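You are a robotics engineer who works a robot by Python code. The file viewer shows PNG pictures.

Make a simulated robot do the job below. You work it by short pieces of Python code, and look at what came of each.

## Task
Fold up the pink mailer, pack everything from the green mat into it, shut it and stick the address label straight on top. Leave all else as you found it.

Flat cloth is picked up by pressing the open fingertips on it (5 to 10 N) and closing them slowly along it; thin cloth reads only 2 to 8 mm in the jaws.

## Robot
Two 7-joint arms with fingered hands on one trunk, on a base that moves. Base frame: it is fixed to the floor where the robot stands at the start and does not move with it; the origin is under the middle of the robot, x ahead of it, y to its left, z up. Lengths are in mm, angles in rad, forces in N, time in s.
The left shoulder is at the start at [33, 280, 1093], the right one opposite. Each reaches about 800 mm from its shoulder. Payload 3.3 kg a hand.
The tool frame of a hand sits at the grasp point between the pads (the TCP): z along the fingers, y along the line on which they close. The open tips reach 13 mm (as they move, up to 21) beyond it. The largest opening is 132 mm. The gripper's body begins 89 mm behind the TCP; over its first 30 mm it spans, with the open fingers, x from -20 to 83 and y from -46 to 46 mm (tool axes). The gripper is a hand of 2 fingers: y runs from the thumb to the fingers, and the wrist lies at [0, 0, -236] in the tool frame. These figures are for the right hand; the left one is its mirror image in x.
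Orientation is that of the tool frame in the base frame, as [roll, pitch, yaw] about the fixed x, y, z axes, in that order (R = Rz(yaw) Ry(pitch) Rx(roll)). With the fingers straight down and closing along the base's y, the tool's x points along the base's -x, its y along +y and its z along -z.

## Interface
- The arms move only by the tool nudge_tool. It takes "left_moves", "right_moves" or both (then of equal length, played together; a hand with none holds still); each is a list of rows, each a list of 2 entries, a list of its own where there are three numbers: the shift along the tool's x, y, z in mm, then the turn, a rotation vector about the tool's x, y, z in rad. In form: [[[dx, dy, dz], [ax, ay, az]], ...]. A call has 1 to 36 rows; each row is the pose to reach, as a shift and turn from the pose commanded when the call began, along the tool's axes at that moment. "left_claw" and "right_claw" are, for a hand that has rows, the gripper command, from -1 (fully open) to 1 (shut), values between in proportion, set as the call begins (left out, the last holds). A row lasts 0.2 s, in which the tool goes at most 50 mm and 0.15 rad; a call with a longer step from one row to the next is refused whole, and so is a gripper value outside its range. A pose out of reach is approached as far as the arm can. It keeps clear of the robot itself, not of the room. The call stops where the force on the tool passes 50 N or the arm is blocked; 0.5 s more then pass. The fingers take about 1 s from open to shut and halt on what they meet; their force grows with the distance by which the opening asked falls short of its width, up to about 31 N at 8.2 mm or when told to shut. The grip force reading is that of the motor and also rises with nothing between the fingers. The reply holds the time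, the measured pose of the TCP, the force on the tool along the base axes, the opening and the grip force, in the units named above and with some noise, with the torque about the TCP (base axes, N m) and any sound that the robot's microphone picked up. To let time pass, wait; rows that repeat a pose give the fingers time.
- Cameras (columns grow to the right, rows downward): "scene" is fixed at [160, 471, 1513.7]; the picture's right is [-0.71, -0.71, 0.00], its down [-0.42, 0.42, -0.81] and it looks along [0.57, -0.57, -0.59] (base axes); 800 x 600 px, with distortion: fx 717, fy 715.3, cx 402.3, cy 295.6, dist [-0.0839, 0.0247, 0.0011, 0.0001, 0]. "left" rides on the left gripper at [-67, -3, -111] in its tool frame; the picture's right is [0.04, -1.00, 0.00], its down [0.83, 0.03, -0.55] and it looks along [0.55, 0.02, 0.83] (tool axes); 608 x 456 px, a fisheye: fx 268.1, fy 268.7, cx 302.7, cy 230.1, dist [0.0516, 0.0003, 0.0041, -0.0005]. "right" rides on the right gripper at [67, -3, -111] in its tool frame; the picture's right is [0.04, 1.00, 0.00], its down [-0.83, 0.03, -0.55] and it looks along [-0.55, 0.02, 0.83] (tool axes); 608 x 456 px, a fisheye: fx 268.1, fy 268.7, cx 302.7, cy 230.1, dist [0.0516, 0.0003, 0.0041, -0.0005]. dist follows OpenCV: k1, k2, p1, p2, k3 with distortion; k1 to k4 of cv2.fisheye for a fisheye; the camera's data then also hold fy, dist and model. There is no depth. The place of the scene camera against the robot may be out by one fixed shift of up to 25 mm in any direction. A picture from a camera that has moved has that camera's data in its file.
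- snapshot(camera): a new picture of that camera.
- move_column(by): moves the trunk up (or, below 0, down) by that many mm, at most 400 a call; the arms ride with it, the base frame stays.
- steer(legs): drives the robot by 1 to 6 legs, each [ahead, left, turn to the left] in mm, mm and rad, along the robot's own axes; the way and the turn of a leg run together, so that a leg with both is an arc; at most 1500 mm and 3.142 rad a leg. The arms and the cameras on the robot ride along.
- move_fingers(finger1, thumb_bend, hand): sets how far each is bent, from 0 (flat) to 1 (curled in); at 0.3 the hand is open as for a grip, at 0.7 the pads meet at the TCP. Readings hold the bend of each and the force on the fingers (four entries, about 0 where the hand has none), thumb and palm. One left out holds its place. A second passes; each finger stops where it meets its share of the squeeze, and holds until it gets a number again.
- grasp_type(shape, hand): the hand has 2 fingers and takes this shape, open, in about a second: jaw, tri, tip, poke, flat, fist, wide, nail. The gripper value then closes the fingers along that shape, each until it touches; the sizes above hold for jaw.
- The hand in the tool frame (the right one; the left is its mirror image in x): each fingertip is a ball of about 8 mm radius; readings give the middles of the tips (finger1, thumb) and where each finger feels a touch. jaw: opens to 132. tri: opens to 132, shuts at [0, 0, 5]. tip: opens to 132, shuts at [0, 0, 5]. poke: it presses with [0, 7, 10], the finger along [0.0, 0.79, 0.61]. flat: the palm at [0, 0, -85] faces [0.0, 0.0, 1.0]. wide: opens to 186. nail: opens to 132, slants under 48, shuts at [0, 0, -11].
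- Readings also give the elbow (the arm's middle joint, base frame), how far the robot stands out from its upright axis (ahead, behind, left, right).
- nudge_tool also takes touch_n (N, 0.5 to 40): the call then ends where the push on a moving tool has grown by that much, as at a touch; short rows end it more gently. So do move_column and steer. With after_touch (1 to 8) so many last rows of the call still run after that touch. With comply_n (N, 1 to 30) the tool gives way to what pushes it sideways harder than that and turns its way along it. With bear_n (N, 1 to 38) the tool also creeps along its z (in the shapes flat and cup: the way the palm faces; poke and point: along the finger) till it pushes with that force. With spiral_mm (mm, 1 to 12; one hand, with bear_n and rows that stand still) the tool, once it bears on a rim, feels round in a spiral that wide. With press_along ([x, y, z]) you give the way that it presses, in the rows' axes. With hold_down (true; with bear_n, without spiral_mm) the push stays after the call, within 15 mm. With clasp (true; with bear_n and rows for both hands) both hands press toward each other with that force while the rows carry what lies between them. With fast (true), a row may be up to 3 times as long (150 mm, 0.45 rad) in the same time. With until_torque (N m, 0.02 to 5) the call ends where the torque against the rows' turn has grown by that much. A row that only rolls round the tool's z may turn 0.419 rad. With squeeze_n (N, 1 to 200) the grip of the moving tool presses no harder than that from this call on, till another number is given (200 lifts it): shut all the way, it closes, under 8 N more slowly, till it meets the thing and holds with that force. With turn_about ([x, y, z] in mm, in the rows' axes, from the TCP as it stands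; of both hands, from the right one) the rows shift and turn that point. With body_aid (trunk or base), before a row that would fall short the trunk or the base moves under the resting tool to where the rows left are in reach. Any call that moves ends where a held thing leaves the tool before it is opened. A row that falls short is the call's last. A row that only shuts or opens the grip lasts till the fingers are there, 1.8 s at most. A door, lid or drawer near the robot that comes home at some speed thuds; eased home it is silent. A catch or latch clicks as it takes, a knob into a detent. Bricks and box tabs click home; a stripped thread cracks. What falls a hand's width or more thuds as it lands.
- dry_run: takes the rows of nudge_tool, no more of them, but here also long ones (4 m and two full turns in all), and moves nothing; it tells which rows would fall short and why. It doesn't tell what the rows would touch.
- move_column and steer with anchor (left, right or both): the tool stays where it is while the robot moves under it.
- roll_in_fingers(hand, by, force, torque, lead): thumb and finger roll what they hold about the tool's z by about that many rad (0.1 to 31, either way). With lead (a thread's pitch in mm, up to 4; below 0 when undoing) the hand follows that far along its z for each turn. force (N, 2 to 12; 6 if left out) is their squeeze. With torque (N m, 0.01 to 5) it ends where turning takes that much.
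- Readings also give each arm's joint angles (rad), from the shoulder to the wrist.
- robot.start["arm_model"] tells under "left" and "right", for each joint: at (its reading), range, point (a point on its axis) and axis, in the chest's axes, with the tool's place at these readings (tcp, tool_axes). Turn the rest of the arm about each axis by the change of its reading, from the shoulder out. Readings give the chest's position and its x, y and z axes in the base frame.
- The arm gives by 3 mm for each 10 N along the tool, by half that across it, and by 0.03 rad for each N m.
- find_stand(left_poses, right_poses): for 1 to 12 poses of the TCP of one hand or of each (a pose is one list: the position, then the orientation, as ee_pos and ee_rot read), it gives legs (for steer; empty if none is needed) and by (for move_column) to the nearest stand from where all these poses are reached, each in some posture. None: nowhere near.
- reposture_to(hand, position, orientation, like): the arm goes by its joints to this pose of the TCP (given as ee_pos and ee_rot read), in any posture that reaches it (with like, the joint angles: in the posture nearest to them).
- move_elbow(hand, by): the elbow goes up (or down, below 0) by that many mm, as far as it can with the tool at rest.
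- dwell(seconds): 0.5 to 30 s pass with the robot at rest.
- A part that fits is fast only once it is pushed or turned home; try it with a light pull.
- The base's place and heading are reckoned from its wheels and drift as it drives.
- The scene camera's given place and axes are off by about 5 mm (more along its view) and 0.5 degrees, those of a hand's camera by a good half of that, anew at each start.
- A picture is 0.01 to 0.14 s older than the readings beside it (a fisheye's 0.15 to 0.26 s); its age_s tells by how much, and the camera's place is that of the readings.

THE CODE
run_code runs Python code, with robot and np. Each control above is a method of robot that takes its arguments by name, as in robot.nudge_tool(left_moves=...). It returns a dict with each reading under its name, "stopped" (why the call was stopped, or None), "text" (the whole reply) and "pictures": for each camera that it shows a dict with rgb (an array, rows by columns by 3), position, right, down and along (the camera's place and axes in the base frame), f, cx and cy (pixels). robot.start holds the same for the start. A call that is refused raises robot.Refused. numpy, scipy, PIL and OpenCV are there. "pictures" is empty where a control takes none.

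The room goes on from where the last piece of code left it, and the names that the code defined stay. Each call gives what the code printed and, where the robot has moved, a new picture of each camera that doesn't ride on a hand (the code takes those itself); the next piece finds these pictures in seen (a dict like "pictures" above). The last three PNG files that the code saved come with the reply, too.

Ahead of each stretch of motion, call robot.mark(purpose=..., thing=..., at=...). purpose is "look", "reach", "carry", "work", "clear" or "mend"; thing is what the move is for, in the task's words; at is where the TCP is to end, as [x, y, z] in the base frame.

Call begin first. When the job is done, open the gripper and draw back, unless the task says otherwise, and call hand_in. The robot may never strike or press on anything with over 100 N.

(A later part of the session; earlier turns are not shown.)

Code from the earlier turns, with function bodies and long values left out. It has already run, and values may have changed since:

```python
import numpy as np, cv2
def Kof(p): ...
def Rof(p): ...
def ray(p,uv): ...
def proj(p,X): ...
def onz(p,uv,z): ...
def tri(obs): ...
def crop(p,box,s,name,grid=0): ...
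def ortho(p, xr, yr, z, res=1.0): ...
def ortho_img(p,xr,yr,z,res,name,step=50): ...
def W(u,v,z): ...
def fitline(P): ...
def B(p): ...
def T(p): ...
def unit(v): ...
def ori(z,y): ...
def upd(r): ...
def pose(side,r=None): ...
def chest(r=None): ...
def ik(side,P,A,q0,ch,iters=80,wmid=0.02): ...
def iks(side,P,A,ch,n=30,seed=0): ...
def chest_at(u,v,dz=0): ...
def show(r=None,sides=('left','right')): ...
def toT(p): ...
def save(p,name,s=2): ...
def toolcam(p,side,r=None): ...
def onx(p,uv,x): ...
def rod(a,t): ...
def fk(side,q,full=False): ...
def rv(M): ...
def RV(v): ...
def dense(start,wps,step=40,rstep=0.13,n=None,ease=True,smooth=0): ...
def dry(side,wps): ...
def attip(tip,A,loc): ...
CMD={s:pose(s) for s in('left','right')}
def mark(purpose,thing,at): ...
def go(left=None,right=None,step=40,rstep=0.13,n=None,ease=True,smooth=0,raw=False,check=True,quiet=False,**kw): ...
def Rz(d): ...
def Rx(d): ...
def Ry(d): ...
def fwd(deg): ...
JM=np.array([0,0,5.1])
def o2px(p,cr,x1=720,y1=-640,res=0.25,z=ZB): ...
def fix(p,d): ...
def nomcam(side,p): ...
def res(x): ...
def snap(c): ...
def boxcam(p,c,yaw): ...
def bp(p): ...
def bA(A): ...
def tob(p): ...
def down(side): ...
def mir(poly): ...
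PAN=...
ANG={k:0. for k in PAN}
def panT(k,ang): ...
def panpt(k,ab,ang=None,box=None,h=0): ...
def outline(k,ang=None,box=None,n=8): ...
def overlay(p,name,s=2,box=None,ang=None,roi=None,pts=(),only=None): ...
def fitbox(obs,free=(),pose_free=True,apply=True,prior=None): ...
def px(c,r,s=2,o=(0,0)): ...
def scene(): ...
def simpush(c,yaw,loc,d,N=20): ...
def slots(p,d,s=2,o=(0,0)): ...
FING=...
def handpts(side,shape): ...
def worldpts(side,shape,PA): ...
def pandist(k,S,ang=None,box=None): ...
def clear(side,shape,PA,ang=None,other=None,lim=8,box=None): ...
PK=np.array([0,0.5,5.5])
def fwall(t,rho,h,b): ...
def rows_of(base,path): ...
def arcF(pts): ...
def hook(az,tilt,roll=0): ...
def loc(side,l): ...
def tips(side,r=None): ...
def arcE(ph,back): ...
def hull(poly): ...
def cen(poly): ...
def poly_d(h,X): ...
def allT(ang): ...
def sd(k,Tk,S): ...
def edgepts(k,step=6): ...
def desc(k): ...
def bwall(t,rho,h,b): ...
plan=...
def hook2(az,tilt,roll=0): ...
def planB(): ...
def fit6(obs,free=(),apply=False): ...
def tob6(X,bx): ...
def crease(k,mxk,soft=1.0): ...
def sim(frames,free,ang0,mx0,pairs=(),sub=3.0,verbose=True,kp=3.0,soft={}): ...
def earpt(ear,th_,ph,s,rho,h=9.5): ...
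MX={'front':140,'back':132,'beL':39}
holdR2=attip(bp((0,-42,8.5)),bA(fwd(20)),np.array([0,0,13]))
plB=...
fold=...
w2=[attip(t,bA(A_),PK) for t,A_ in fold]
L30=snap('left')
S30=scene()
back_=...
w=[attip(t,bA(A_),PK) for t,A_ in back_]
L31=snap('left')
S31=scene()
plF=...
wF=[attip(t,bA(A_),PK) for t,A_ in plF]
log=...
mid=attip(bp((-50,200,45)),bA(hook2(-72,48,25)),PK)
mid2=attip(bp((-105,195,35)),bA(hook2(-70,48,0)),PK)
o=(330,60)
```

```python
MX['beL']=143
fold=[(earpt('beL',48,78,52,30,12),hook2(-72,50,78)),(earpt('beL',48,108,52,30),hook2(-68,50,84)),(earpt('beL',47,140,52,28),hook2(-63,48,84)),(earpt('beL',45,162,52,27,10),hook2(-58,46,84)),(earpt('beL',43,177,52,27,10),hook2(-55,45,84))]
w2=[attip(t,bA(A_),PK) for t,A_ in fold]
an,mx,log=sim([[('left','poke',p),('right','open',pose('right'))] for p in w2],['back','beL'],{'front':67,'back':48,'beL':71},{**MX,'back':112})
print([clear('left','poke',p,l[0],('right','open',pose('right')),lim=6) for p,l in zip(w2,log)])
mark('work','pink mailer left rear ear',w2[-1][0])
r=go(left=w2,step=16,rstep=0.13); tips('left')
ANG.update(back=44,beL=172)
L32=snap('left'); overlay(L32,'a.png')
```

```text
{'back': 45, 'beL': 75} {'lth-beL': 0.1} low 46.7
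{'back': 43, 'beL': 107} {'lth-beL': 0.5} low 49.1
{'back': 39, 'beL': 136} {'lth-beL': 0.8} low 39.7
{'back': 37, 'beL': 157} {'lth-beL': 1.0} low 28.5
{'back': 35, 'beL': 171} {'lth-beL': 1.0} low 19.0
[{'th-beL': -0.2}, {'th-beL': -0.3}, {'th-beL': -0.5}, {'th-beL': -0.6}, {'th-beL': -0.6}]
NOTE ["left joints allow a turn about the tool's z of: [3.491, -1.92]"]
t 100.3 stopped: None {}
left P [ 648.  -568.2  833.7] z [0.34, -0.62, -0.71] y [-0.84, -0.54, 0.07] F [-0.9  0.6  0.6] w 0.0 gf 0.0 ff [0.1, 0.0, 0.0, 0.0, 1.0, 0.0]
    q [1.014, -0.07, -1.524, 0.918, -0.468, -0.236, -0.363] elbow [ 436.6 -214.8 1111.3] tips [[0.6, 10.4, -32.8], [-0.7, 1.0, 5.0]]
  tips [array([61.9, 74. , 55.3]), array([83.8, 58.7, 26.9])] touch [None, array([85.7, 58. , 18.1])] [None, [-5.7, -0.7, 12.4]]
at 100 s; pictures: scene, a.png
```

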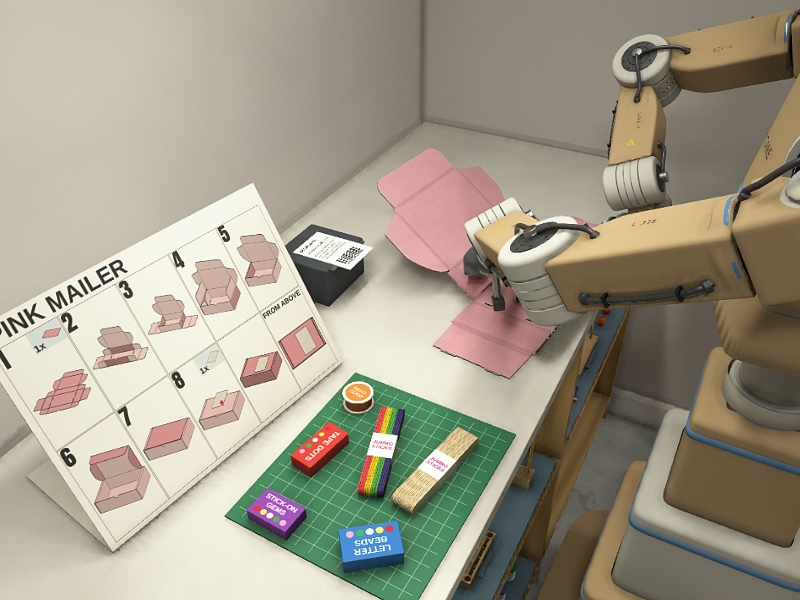

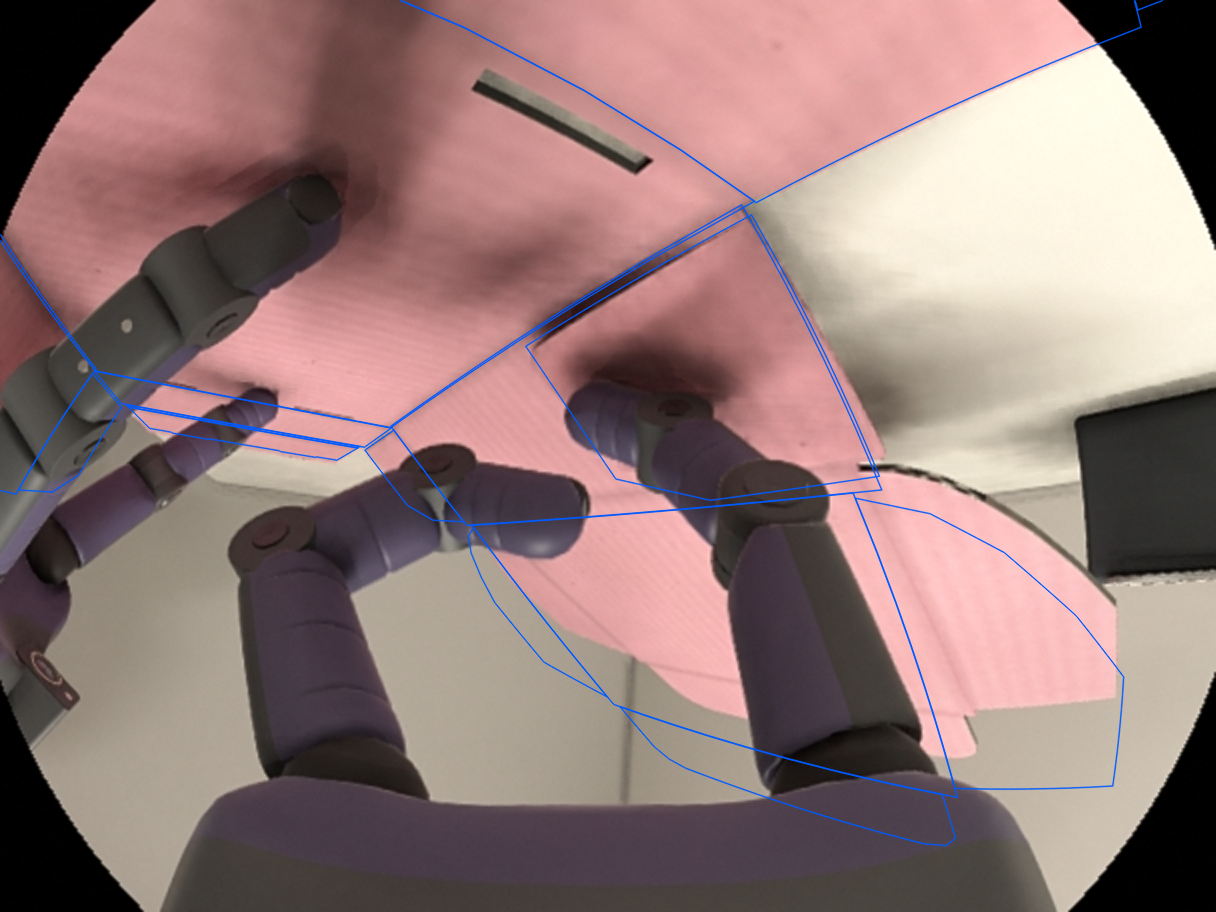

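```python
show()
Lx=snap('left'); Rx_=snap('right'); Sx=scene()
ANG['back']=37
save(Lx,'l.png'); save(Rx_,'r.png'); overlay(Sx,'s.png',s=3,roi=(380,200,800,520))
print(PAN)
print(FING)
print(plF)
print(wF, mid2)
```

```text
t 100.3 stopped: None {}
left P [ 648.  -568.2  833.7] z [0.34, -0.62, -0.71] y [-0.84, -0.54, 0.07] F [-0.9  0.6  0.6] w 0.0 gf 0.0 ff [0.1, 0.0, 0.0, 0.0, 1.0, 0.0]
    q [1.014, -0.07, -1.524, 0.918, -0.468, -0.236, -0.363] elbow [ 436.6 -214.8 1111.3] tips [[0.6, 10.4, -32.8], [-0.7, 1.0, 5.0]]
right P [ 561.7 -629.3  813. ] z [0.68, -0.08, -0.73] y [0.11, 0.99, 0.0] F [-2.6 -1.9 32.7] w 131.4 gf 0.2 ff [15.8, 0.0, 0.0, 0.1, 16.3, 0.1]
    q [1.278, 0.136, -2.21, 1.827, -1.3, -1.176, 2.012] elbow [ 466.3 -746.3 1162. ] tips [[0.2, 74.3, 5.4], [-0.5, -75.1, 4.9]]
{'base': (None, None, [(-73.5, -111.5), (-73.5, 111.5), (73.5, 111.5), (73.5, -111.5)]), 'front': ('base', ((-73.5, 0), (0, 1)), [(-73.5, -109), (-138, -109), (-138, -11), (-130, -8), (-127, 0), (-130, 8), (-138, 11), (-138, 109), (-73.5, 109)]), 'back': ('base', ((73.5, 0), (0, -1)), [(73.5, -109), (138.5, -109), (138.5, 109), (73.5, 109)]), 'lid': ('back', ((138.5, 0), (0, -1)), [(138.5, -102), (281.5, -102), (281.5, 102), (138.5, 102)]), 'tuck': ('lid', ((281.5, 0), (0, -1)), [(281.5, -96), (325, -96), (337, -90), (342, -78), (342, 78), (337, 90), (325, 96), (281.5, 96)]), 'feL': ('front', ((0, 109), (1, 0)), [(-76, 109), (-76, 178), (-120, 178), (-133, 153), (-136, 109)]), 'beL': ('back', ((0, 109), (1, 0)), [(76, 109), (76, 178), (120, 178), (133, 153), (136, 109)]), 'outL': ('base', ((0, 111.5), (1, 0)), [(-74, 111.5), (-74, 177), (74, 177), (74, 111.5)]), 'topL': ('outL', ((0, 177), (1, 0)), [(-71, 177), (-71, 183), (71, 183), (71, 177)]), 'inL': ('topL', ((0, 183), (1, 0)), [(-71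, 183), (-68, 246), (-53, 246), (-52, 249), (-26, 249), (-25, 246), (25, 246), (26, 249), (52, 249), (53, 246), (68, 246), (71, 183)]), 'dustL': ('lid', ((0, 102), (1, 0)), [(140, 102), (146, 118), (158, 132), (178, 146), (200, 157), (256, 157), (274, 102)]), 'feR': ('front', ((0, -109), (-1, 0)), [(-76, -109), (-76, -178), (-120, -178), (-133, -153), (-136, -109)]), 'beR': ('back', ((0, -109), (-1, 0)), [(76, -109), (76, -178), (120, -178), (133, -153), (136, -109)]), 'outR': ('base', ((0, -111.5), (-1, 0)), [(-74, -111.5), (-74, -177), (74, -177), (74, -111.5)]), 'topR': ('outR', ((0, -177), (-1, 0)), [(-71, -177), (-71, -183), (71, -183), (71, -177)]), 'inR': ('topR', ((0, -183), (-1, 0)), [(-71, -183), (-68, -246), (-53, -246), (-52, -249), (-26, -249), (-25, -246), (25, -246), (26, -249), (52, -249), (53, -246), (68, -246), (71, -183)]), 'dustR': ('lid', ((0, -102), (-1, 0)), [(140, -102), (146, -118), (158, -132), (178, -146), (200, -157), (256, -157), (274, -102)])}
{'poke': {'th': [(-30, -92), (-29, -39), (-16, -10), (0.5, 5.5)], 'f1': [(30, -92), (56, -47), (33, -26), (10.9, -33)]}, 'open': {'th': [(-30, -92), (-57, -50), (-67.5, -20), (-74.3, 5)], 'f1': [(30, -92), (57, -50), (67.5, -20), (74.1, 5.2)]}, 'shut': {'th': [(-30, -92), (-24, -42), (-14, -16), (-8.5, 5)], 'f1': [(30, -92), (24, -42), (14, -16), (8, 5)]}, 'half': {'th': [(-30, -92), (-39, -41), (-40, -10), (-38, 13)], 'f1': [(30, -92), (39, -41), (40, -10), (38, 13)]}}
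[(array([ 475.9, -449.2,  829.2]), array([[ 0.9,  0.2,  0.3],
       [ 0.3, -0.6, -0.7],
       [ 0. ,  0.7, -0.7]])), (array([ 493.7, -450.8,  835.8]), array([[ 0.9,  0.2,  0.3],
       [ 0.3, -0.6, -0.7],
       [ 0. ,  0.7, -0.7]])), (array([ 513.8, -454.3,  835.4]), array([[ 1. ,  0.2,  0.2],
       [ 0.3, -0.6, -0.7],
       [ 0. ,  0.7, -0.7]])), (array([ 530.8, -465. ,  835.1]), array([[ 1. ,  0.2,  0.2],
       [ 0.3, -0.6, -0.7],
       [ 0. ,  0.7, -0.7]])), (array([ 536.1, -479.6,  841.7]), array([[ 1. ,  0.2,  0.2],
       [ 0.2, -0.7, -0.7],
       [-0. ,  0.7, -0.7]])), (array([ 531.6, -497.8,  849.6]), array([[ 1. ,  0.1,  0.1],
       [ 0.2, -0.7, -0.7],
       [ 0. ,  0.7, -0.7]])), (array([ 521. , -518.7,  854.1]), array([[ 1. ,  0.1,  0.1],
       [ 0.1, -0.7, -0.7],
       [ 0. ,  0.7, -0.7]])), (array([ 503.9, -539.9,  848.4]), array([[ 1. ,  0. ,  0. ],
       [ 0. , -0.7, -0.7],
       [ 0. ,  0.7, -0.7]]))]
[(array([ 474.9, -444.9,  832.5]), array([[ 1. ,  0.2,  0.2],
       [ 0.2, -0.7, -0.7],
       [ 0. ,  0.7, -0.7]])), (array([ 492.7, -446.5,  839.1]), array([[ 1. ,  0.2,  0.2],
       [ 0.2, -0.7, -0.7],
       [ 0. ,  0.7, -0.7]])), (array([ 513. , -450. ,  838.7]), array([[ 1. ,  0.1,  0.1],
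       [ 0.2, -0.7, -0.7],
       [ 0. ,  0.7, -0.7]])), (array([ 530.1, -460.7,  838.4]), array([[ 1. ,  0.1,  0.1],
       [ 0.2, -0.7, -0.7],
       [ 0. ,  0.7, -0.7]])), (array([ 535.6, -475.3,  845.2]), array([[ 1. ,  0.1,  0.1],
       [ 0.1, -0.7, -0.7],
       [-0. ,  0.7, -0.7]])), (array([ 531.4, -493.6,  853.1]), array([[ 1. ,  0. ,  0. ],
       [ 0.1, -0.7, -0.7],
       [ 0. ,  0.7, -0.7]])), (array([ 521. , -514.4,  857.6]), array([[ 1. , -0. , -0. ],
       [-0. , -0.7, -0.7],
       [ 0. ,  0.7, -0.7]])), (array([ 504.3, -535.7,  852. ]), array([[ 1. , -0.1, -0.1],
       [-0.1, -0.7, -0.7],
       [ 0. ,  0.7, -0.7]]))] (array([ 475.6, -410.7,  841.1]), array([[ 1. ,  0.2,  0.2],
       [ 0.2, -0.7, -0.7],
       [ 0. ,  0.7, -0.7]]))
at 100 s; pictures: l.png, r.png, s.png
```

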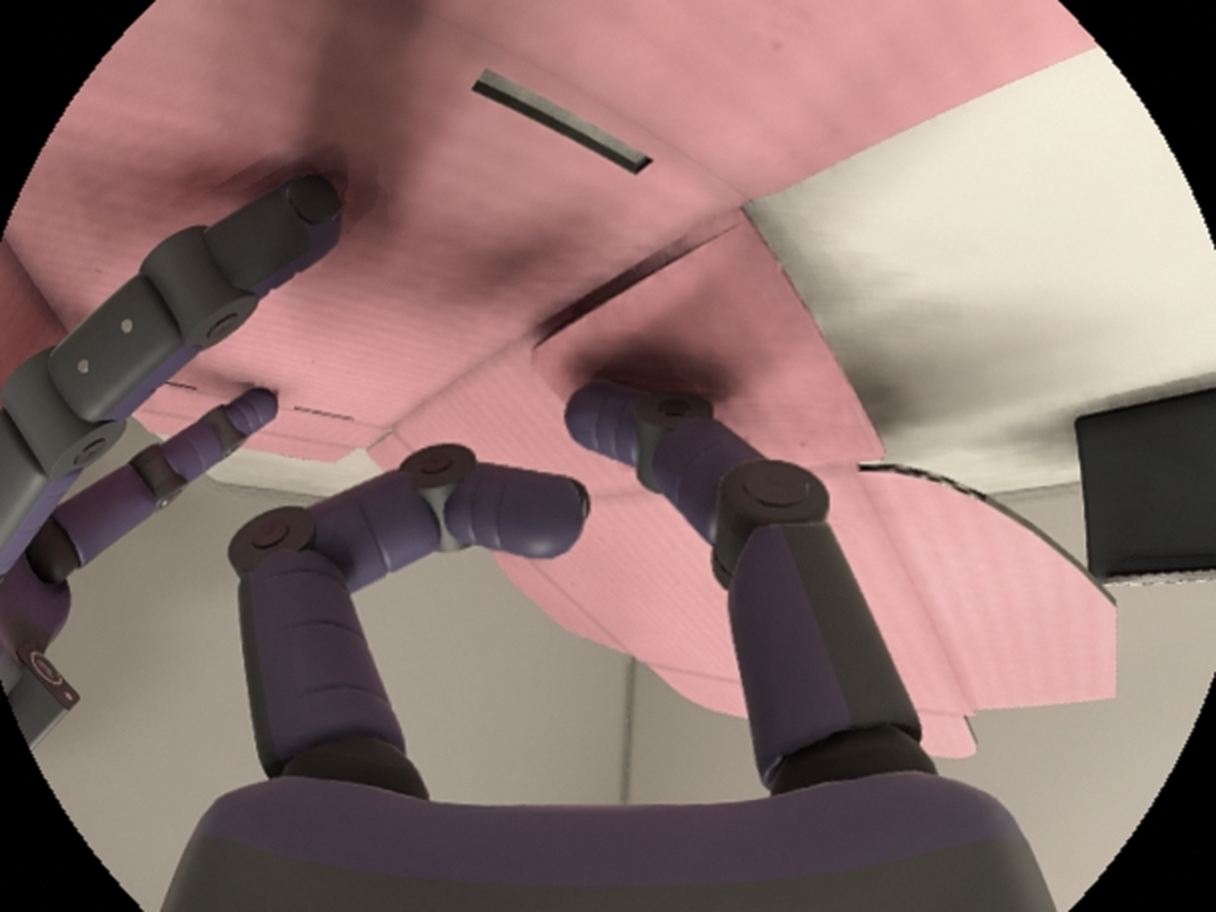

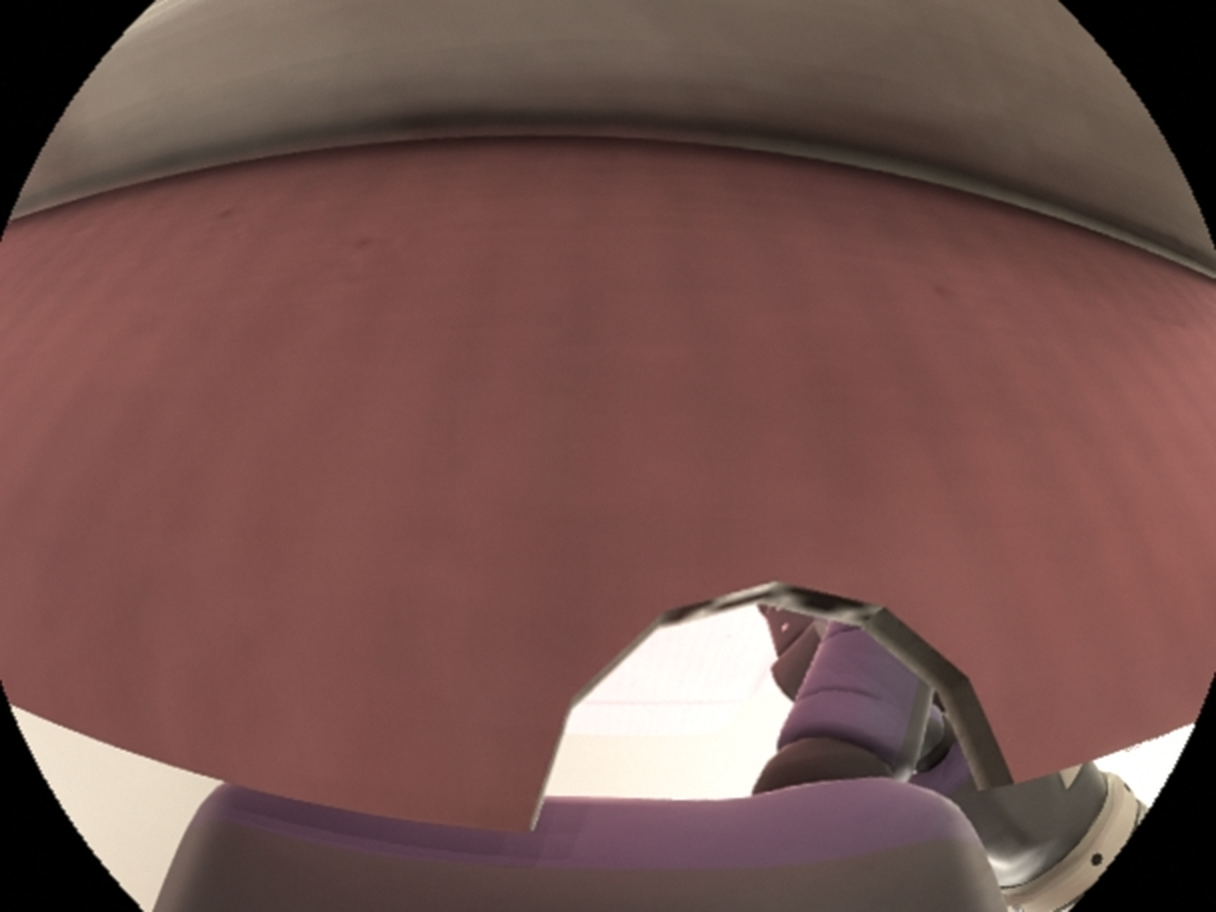

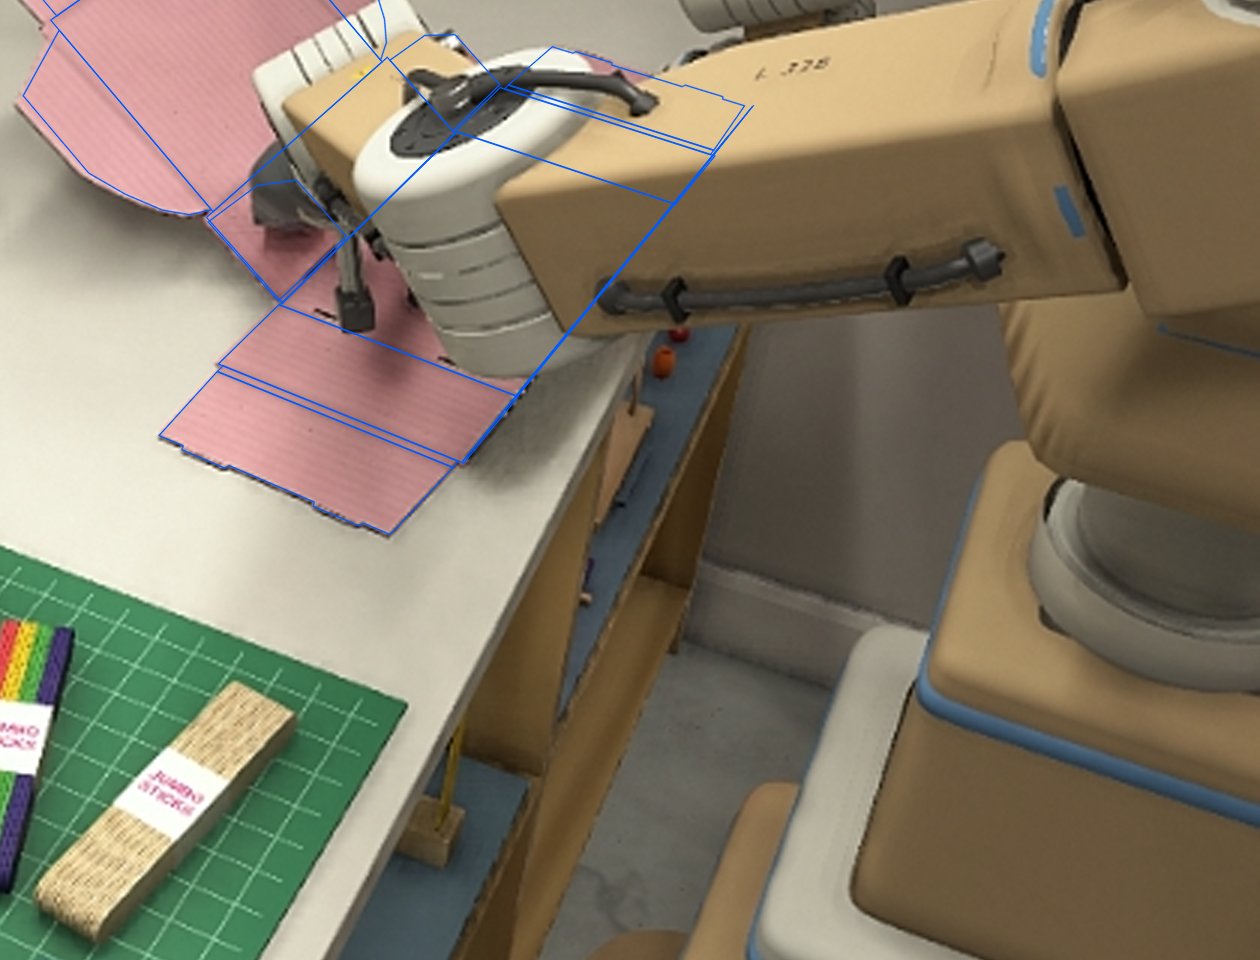

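```python
np.set_printoptions(precision=1,suppress=True,linewidth=150)
for ph in (172,140,110,80,60):
    print(ph, tob(earpt('beL',37,ph,22,48)), tob(earpt('beL',37,ph,20,45,12)))
print(tips('left'))
import dis
print(sim.__doc__, clear.__doc__, go.__doc__)
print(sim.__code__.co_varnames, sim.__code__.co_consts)
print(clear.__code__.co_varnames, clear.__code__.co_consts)
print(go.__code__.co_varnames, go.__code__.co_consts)
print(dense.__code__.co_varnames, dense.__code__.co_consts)
print(fwall(67,50,10,0), tob(fwall(67,50,10,0)))
print(plan[:2]); print(plB[:2])
```

```text
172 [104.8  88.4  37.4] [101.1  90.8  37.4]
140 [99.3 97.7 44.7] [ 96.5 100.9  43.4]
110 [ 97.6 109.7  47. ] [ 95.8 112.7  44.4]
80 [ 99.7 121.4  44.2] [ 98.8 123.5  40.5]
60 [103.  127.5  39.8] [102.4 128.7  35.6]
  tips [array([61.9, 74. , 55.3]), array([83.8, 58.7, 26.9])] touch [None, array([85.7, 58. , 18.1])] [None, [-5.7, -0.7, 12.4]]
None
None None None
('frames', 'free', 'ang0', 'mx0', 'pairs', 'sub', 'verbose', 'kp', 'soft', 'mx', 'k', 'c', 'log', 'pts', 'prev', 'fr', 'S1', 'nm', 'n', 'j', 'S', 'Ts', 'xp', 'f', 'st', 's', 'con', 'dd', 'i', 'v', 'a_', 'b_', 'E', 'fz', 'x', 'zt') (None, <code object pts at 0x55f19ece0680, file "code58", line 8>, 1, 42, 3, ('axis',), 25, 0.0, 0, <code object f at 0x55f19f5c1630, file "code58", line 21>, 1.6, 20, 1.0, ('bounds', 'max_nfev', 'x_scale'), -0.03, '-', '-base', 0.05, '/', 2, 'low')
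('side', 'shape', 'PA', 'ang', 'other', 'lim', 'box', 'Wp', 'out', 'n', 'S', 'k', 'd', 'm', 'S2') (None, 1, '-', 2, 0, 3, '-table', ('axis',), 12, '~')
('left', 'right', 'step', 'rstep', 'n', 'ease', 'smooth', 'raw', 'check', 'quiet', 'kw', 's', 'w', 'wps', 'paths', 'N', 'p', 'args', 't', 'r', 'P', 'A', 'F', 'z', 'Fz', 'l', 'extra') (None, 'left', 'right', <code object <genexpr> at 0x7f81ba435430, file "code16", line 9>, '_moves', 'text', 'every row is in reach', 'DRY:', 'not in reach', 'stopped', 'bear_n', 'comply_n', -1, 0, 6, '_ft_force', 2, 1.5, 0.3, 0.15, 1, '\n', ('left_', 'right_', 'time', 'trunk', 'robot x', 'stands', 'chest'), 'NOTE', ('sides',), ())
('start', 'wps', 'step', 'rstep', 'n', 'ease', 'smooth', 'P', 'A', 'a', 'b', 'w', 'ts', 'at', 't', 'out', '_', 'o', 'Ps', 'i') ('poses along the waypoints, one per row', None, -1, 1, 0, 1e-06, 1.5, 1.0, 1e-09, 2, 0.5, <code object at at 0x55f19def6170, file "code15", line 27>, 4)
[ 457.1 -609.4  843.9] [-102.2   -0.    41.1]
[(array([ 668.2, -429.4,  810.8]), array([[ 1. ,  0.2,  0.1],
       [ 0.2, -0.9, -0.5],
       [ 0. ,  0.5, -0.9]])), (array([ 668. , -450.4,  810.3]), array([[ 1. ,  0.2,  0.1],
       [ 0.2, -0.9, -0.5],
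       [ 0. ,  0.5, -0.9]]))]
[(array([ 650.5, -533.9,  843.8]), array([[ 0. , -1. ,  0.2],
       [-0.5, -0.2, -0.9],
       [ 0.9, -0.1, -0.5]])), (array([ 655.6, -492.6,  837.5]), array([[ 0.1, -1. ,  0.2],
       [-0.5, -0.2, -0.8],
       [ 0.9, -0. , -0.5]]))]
at 100 s; pictures: none, as the robot has not moved
```

```python
print(CMD['right'][0],pose('right')[0], CMD['left'][0],pose('left')[0])
MX['beL']=171
A_now=bA(hook2(-55,45,84))
ret=[attip(earpt('beL',38,ph,50,25,9.5),A_now,PK) for ph in (150,125,100,78)]
print([tob(earpt('beL',38,ph,50,25,9.5)) for ph in (150,125,100,78)])
print(type(ret[0]))
an=dict(ANG)
for ph,w in zip((150,125,100,85),ret):
    an['beL']=ph
    print(ph,clear('left','poke',w,an,other=('right','open',pose('right'))))
```

```text
[ 565.  -627.9  805.9] [ 561.7 -629.3  813. ] [ 648.2 -569.   833. ] [ 648.  -568.2  833.7]
[array([73.2, 70. , 40.2]), array([64.9, 87.4, 50.8]), array([ 62. , 108.9,  54.6]), array([ 64.2, 127.9,  51.7])]
<class 'tuple'>
150 {'th-beL': 0.7}
125 {'th-beL': 0.5}
100 {'th-beL': 0.4}
85 {'th-beL': 6.3}
at 100 s; pictures: none, as the robot has not moved
```

```python
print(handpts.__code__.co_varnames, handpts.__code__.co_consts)
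hp=handpts('right','open')
print({k:(np.array(v).shape) for k,v in hp.items()} if isinstance(hp,dict) else type(hp))
for k,v in hp.items():
    if k not in('th','f1'): print(k,np.array(v)[:30])
an=dict(ANG); an['beL']=85
hop=[attip(bp((8.5,-6,11)),bA(fwd(40)),JM),attip(bp((6,-16,18)),bA(fwd(30)),JM),attip(bp((14,-50,18)),bA(fwd(20)),JM),attip(bp((22,-78,13)),bA(fwd(15)),JM),attip(bp((22,-79,7)),bA(fwd(15)),JM)]
for w in dense(pose('right'),hop,step=15,rstep=0.06):
    print(tob(w[0]),clear('right','open',w,an,lim=15))
```

```text
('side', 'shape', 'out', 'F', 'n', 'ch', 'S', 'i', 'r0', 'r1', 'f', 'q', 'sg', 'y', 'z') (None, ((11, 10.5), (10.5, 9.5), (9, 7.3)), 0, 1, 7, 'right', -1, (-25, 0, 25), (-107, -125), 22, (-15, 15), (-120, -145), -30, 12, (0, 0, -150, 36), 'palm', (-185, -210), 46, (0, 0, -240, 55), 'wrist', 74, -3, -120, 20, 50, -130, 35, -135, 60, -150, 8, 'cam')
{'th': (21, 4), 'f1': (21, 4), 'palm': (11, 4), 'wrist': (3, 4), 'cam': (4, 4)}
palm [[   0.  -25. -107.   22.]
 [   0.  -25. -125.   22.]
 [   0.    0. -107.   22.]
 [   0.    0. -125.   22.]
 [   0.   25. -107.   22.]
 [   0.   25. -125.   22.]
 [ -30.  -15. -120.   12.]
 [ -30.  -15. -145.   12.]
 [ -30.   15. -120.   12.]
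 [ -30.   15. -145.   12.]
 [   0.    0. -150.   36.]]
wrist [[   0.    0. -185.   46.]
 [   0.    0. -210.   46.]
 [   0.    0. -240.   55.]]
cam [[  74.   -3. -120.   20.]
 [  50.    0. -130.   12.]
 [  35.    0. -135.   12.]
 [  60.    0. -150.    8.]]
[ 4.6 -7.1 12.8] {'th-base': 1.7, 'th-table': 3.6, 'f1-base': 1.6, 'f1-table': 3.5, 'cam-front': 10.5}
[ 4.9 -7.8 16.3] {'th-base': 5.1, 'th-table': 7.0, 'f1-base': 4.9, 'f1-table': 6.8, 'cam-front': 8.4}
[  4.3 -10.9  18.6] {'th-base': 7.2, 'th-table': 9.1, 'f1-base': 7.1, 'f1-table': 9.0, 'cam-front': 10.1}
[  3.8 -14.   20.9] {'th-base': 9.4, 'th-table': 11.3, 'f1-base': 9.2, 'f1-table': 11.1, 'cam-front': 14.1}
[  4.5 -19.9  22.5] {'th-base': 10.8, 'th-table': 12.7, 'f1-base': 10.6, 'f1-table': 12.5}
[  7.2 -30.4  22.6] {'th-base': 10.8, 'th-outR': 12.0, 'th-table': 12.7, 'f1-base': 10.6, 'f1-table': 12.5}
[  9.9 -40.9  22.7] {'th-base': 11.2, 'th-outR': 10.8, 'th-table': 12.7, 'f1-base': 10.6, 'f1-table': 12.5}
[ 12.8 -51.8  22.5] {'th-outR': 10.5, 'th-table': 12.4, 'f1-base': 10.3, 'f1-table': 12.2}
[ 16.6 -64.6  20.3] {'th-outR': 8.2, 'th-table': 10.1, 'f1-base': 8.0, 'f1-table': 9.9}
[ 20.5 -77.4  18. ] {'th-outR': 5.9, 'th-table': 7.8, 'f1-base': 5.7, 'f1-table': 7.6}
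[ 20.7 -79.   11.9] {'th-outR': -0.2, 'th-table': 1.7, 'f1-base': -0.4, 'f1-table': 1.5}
at 100 s; pictures: none, as the robot has not moved
```

```python
AW=bA(hook2(-55,27,0))
mark('clear','left back ear of the pink mailer',ret[-1][0])
go(left=ret,step=30,quiet=True)
L33=snap('left')
wl=[attip(bp((25,160,62)),bA(hook2(-55,40,62)),PK),attip(bp((-60,165,88)),bA(hook2(-55,32,28)),PK),attip(bp((-122,125,82)),AW,PK),attip(fwall(67,50,20,78),AW,PK)]
hop=[attip(bp((8.5,-6,11)),bA(fwd(40)),JM),attip(bp((6,-16,17)),bA(fwd(30)),JM),attip(bp((14,-50,17)),bA(fwd(20)),JM),attip(bp((21,-78,13)),bA(fwd(15)),JM),attip(bp((21,-79,8.5)),bA(fwd(15)),JM)]
an=dict(ANG); an['beL']=85
pl=dense(CMD['left'],wl,n=14); pr=dense(CMD['right'],hop,n=14)
for a_,b_ in zip(pl,pr): print(tob(a_[0]),clear('left','poke',a_,an,other=('right','open',b_),lim=15))
print(dry('left',wl)); print(dry('right',hop))
overlay(L33,'l.png',ang=an,only=['base','back','beL','outL','lid','dustL'])
```

```text
NOTE ["left joints allow a turn about the tool's z of: [3.491, -3.491]"]
[ 55.8 136.7  57.3] {'th-beL': 11.2}
[ 42.7 147.4  60.8] {}
[ 29.6 158.1  64.3] {}
[ 13.8 163.8  69. ] {}
[ -4.5 164.8  74.7] {}
[-22.9 165.8  80.4] {}
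[-41.3 166.7  86.1] {}
[-59.7 167.7  91.8] {}
[-76.3 158.3  91.1] {}
[-92.8 147.6  89.5] {}
[-109.2  136.8   88. ] {}
[-122.9  123.9   83.3] {}
[-116.4   94.9   55.7] {'th-front': 9.1, 'th-feL': 14.8}
[-113.1   80.4   41.9] {'th-front': 11.5, 'f1-front': 12.3}
every row is in reach
left fingertips at the last pose, as now bent (base frame): [[588.0, -367.0, 880.0], [593.0, -372.0, 841.0]]
every row is in reach
right fingertips at the last pose, as now bent (base frame): [[738.0, -429.0, 802.0], [765.0, -576.0, 803.0]]
at 102 s; pictures: scene, l.png
```

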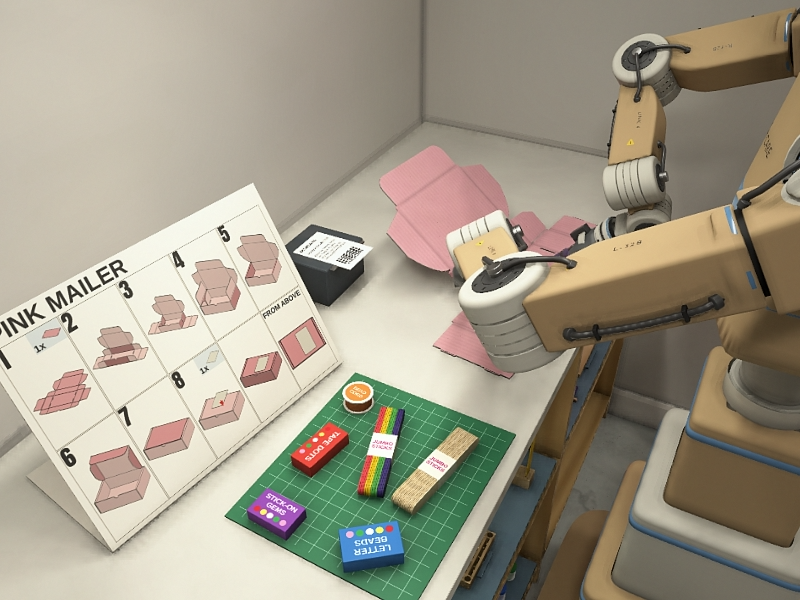

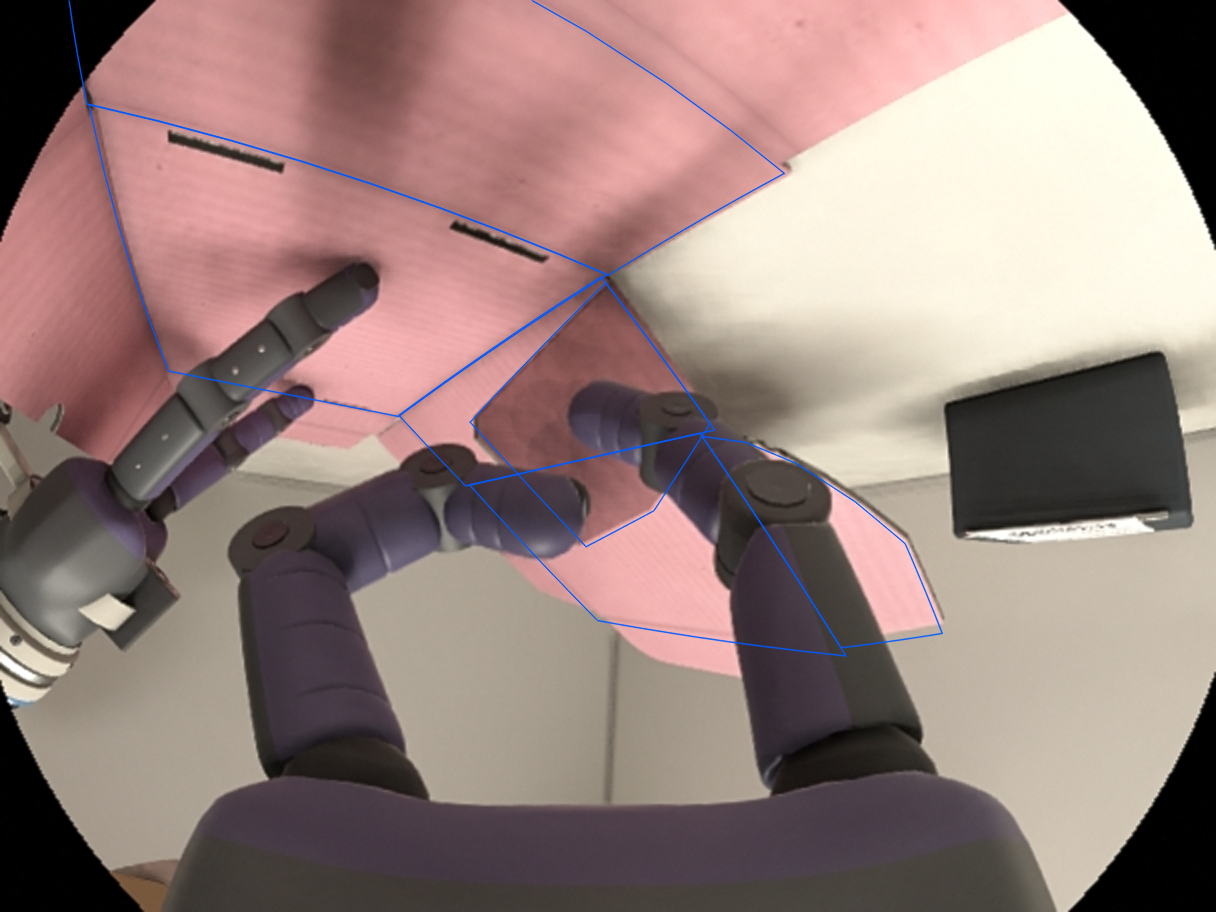

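```python
ANG['beL']=85
wl[2]=attip(bp((-127,125,80)),AW,PK)
mark('reach','front wall of the pink mailer',wl[-1][0])
go(left=wl,right=hop,n=14,smooth=1,quiet=True)
mark('work','hold the base of the pink mailer down',hop[-1][0])
go(right=[CMD['right']],n=3,bear_n=25,press_along=down('right'))
tips('right')
L34=snap('left'); R34=snap('right')
overlay(L34,'l.png'); overlay(R34,'r.png')
```

```text
NOTE ["left joints allow a turn about the tool's z of: [2.793, -1.571]", "right joints allow a turn about the tool's z of: [1.92, -4.363]"]
NOTE ["right joints allow a turn about the tool's z of: [1.92, -4.363]"]
t 106.9 stopped: None {}
right P [ 565.2 -702.4  813.4] z [0.25, -0.02, -0.97] y [0.11, 0.99, 0.01] F [-3.2 -1.3 26.6] w 130.5 gf 0.0 ff [14.3, 0.1, 0.1, 0.1, 12.3, 0.0]
    q [1.508, 0.524, -2.166, 1.784, -0.887, -0.433, 1.3] elbow [ 452.7 -853.  1234.4] tips [[0.2, 74.3, 5.4], [0.0, -76.5, 3.9]]
  tips [array([16.7, -6.3,  5.7]), array([  16. , -157.1,    6.4])] touch [array([13.7, -0.5, -0.2]), array([  12.9, -163.4,   -0.6])] [[4.6, 80.1, 10.4], [4.7, -82.8, 9.9]]
at 107 s; pictures: scene, l.png, r.png
```

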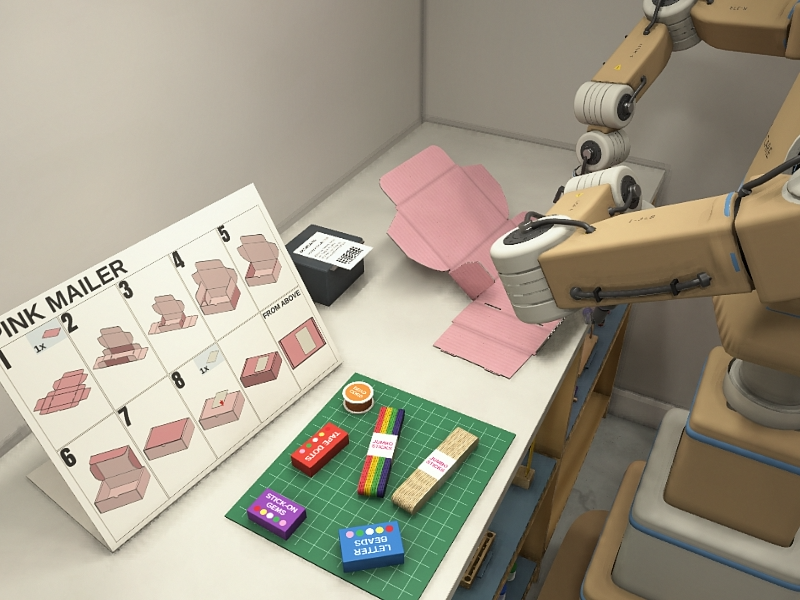

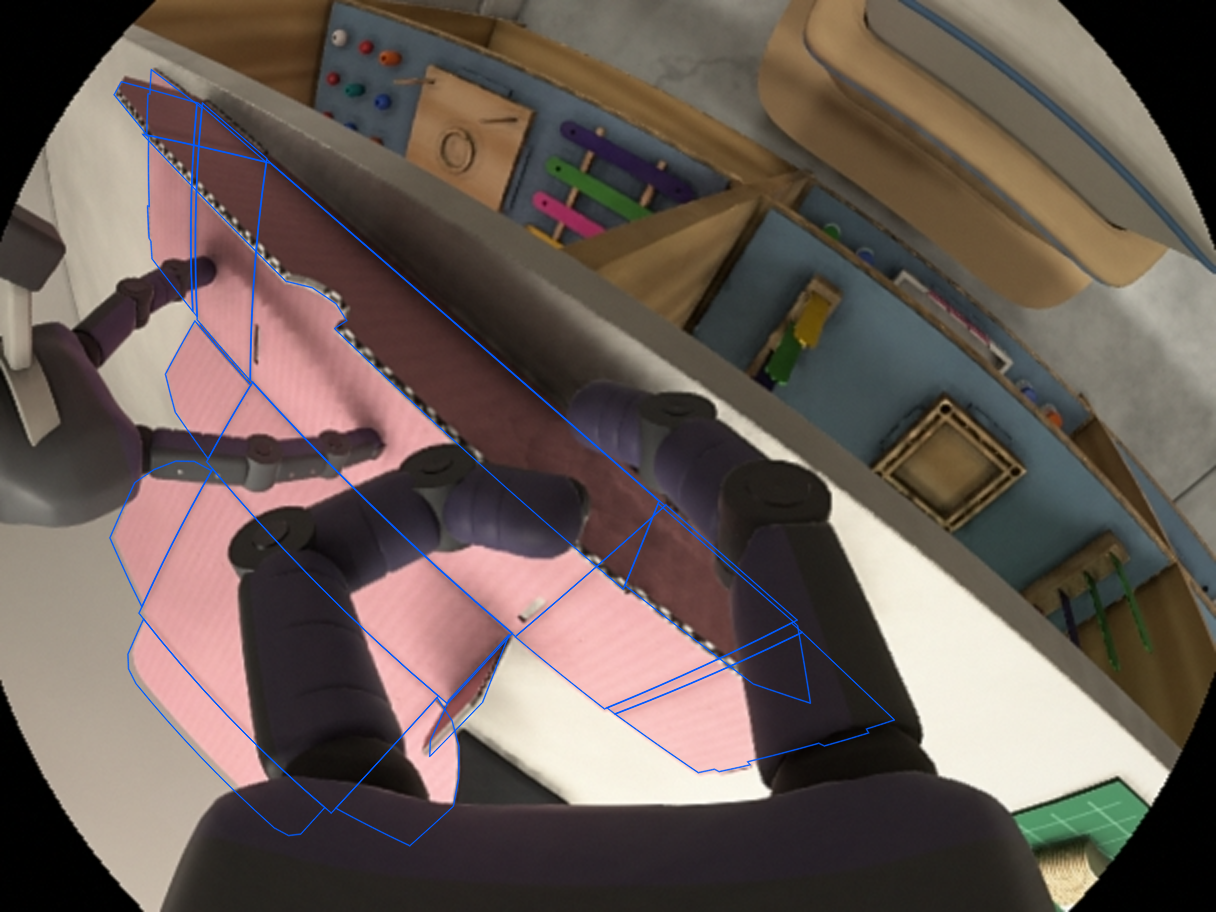

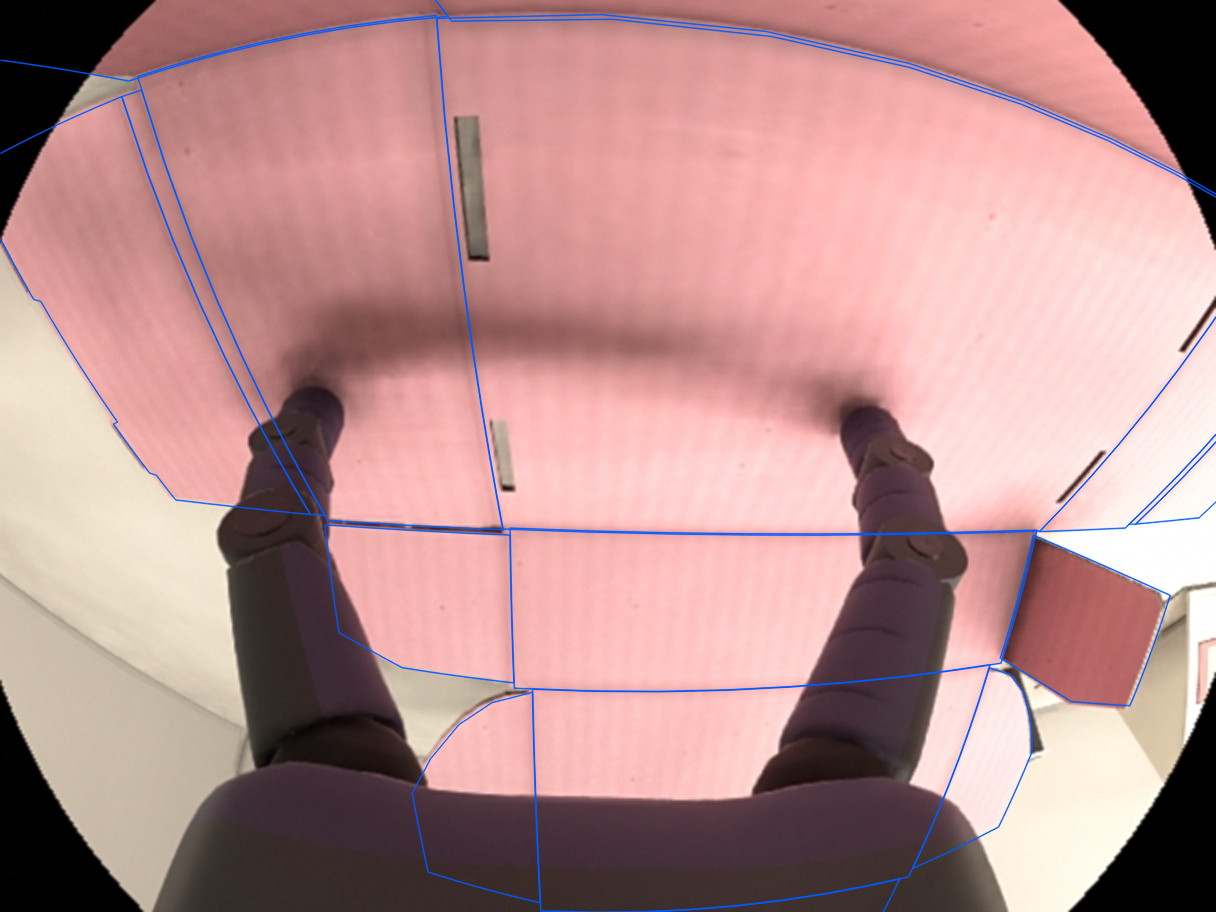

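```python
arc=[attip(fwall(t,50,9.5,78),AW,PK) for t in (70,85,100,115,130,145,160,170,178)]
an=dict(ANG)
for t,w in zip((70,85,100,115,130,145,160,170,177),arc):
    an['front']=t
    print(t,clear('left','poke',w,an,other=('right','open',pose('right')),lim=12), clear('right','open',pose('right'),an,lim=15))
print(dry('left',arc))
```

```text
70 {'th-front': 1.2, 'th-feL': 11.9} {'th-outR': -1.9, 'th-table': -0.0, 'f1-base': -1.3, 'f1-table': 0.6}
85 {'th-front': 1.1} {'th-outR': -1.9, 'th-table': -0.0, 'f1-base': -1.3, 'f1-table': 0.6}
100 {'th-front': 1.1} {'th-outR': -1.9, 'th-table': -0.0, 'f1-base': -1.3, 'f1-table': 0.6}
115 {'th-front': 1.0} {'th-outR': -1.9, 'th-table': -0.0, 'f1-base': -1.3, 'f1-table': 0.6}
130 {'th-front': 1.0} {'th-outR': -1.9, 'th-table': -0.0, 'f1-base': -1.3, 'f1-table': 0.6}
145 {'th-front': 0.9} {'th-outR': -1.9, 'th-table': -0.0, 'f1-base': -1.3, 'f1-table': 0.6}
160 {'th-front': 0.9} {'th-outR': -1.9, 'th-table': -0.0, 'f1-base': -1.3, 'f1-table': 0.6}
170 {'th-base': 9.7, 'th-front': 0.9, 'th-feL': 11.7, 'th-table': 11.6} {'th-outR': -1.9, 'th-table': -0.0, 'f1-base': -1.3, 'f1-table': 0.6}
177 {'th-base': 2.9, 'th-front': 0.0, 'th-feL': 9.9, 'th-table': 4.8} {'th-outR': -1.9, 'th-table': -0.0, 'f1-base': -1.3, 'f1-table': 0.6}
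every row is in reach
left fingertips at the last pose, as now bent (base frame): [[674.0, -349.0, 854.0], [680.0, -354.0, 815.0]]
at 107 s; pictures: scene
```

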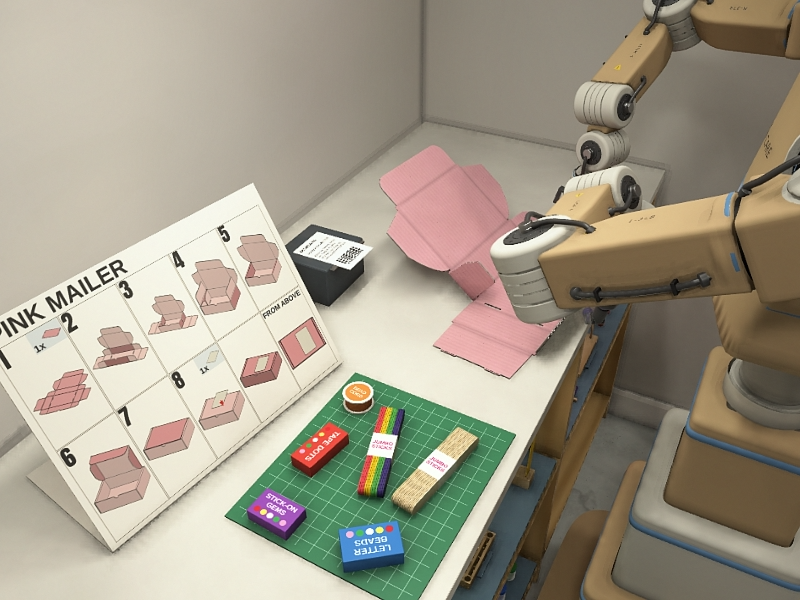

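```python
mark('work','crease the front wall of the pink mailer',arc[-1][0])
go(left=arc,n=11)
tips('left'); show(sides=('right',))
L35=snap('left'); R35=snap('right')
an=dict(ANG); an['front']=176
overlay(L35,'l.png',ang=an); overlay(R35,'r.png',ang=an)
```

```text
NOTE ["left joints allow a turn about the tool's z of: [2.443, -2.094]"]
t 109.6 stopped: None {}
left P [ 534.3 -532.9  828.2] z [0.22, -0.41, -0.89] y [0.42, -0.78, 0.46] F [-15.2  13.7  21.8] w 0.0 gf 0.0 ff [0.1, 0.1, 0.0, 0.0, 28.8, 0.0]
    q [1.089, -0.035, -1.606, 1.346, -0.89, -0.552, 1.585] elbow [ 447.9 -208.4 1126.3] tips [[0.6, 10.4, -32.8], [-0.2, 11.7, -5.2]]
  tips [array([-36.9,  89.8,  59.3]), array([-29.6,  77.8,  35.4])] touch [None, array([-20.6,  75.1,  29.8])] [None, [5.6, 15.6, 3.2]]
t 109.6 stopped: None {}
right P [ 566.1 -703.4  814. ] z [0.26, -0.03, -0.97] y [0.12, 0.99, 0.0] F [ 5.  -5.5 21.4] w 131.9 gf 0.1 ff [11.5, 0.1, 0.0, 0.0, 8.9, 0.0]
    q [1.503, 0.522, -2.166, 1.768, -0.881, -0.436, 1.302] elbow [ 451.5 -855.7 1230.4] tips [[-0.3, 75.5, 5.3], [-0.2, -76.5, 4.3]]
at 110 s; pictures: scene, l.png, r.png
```

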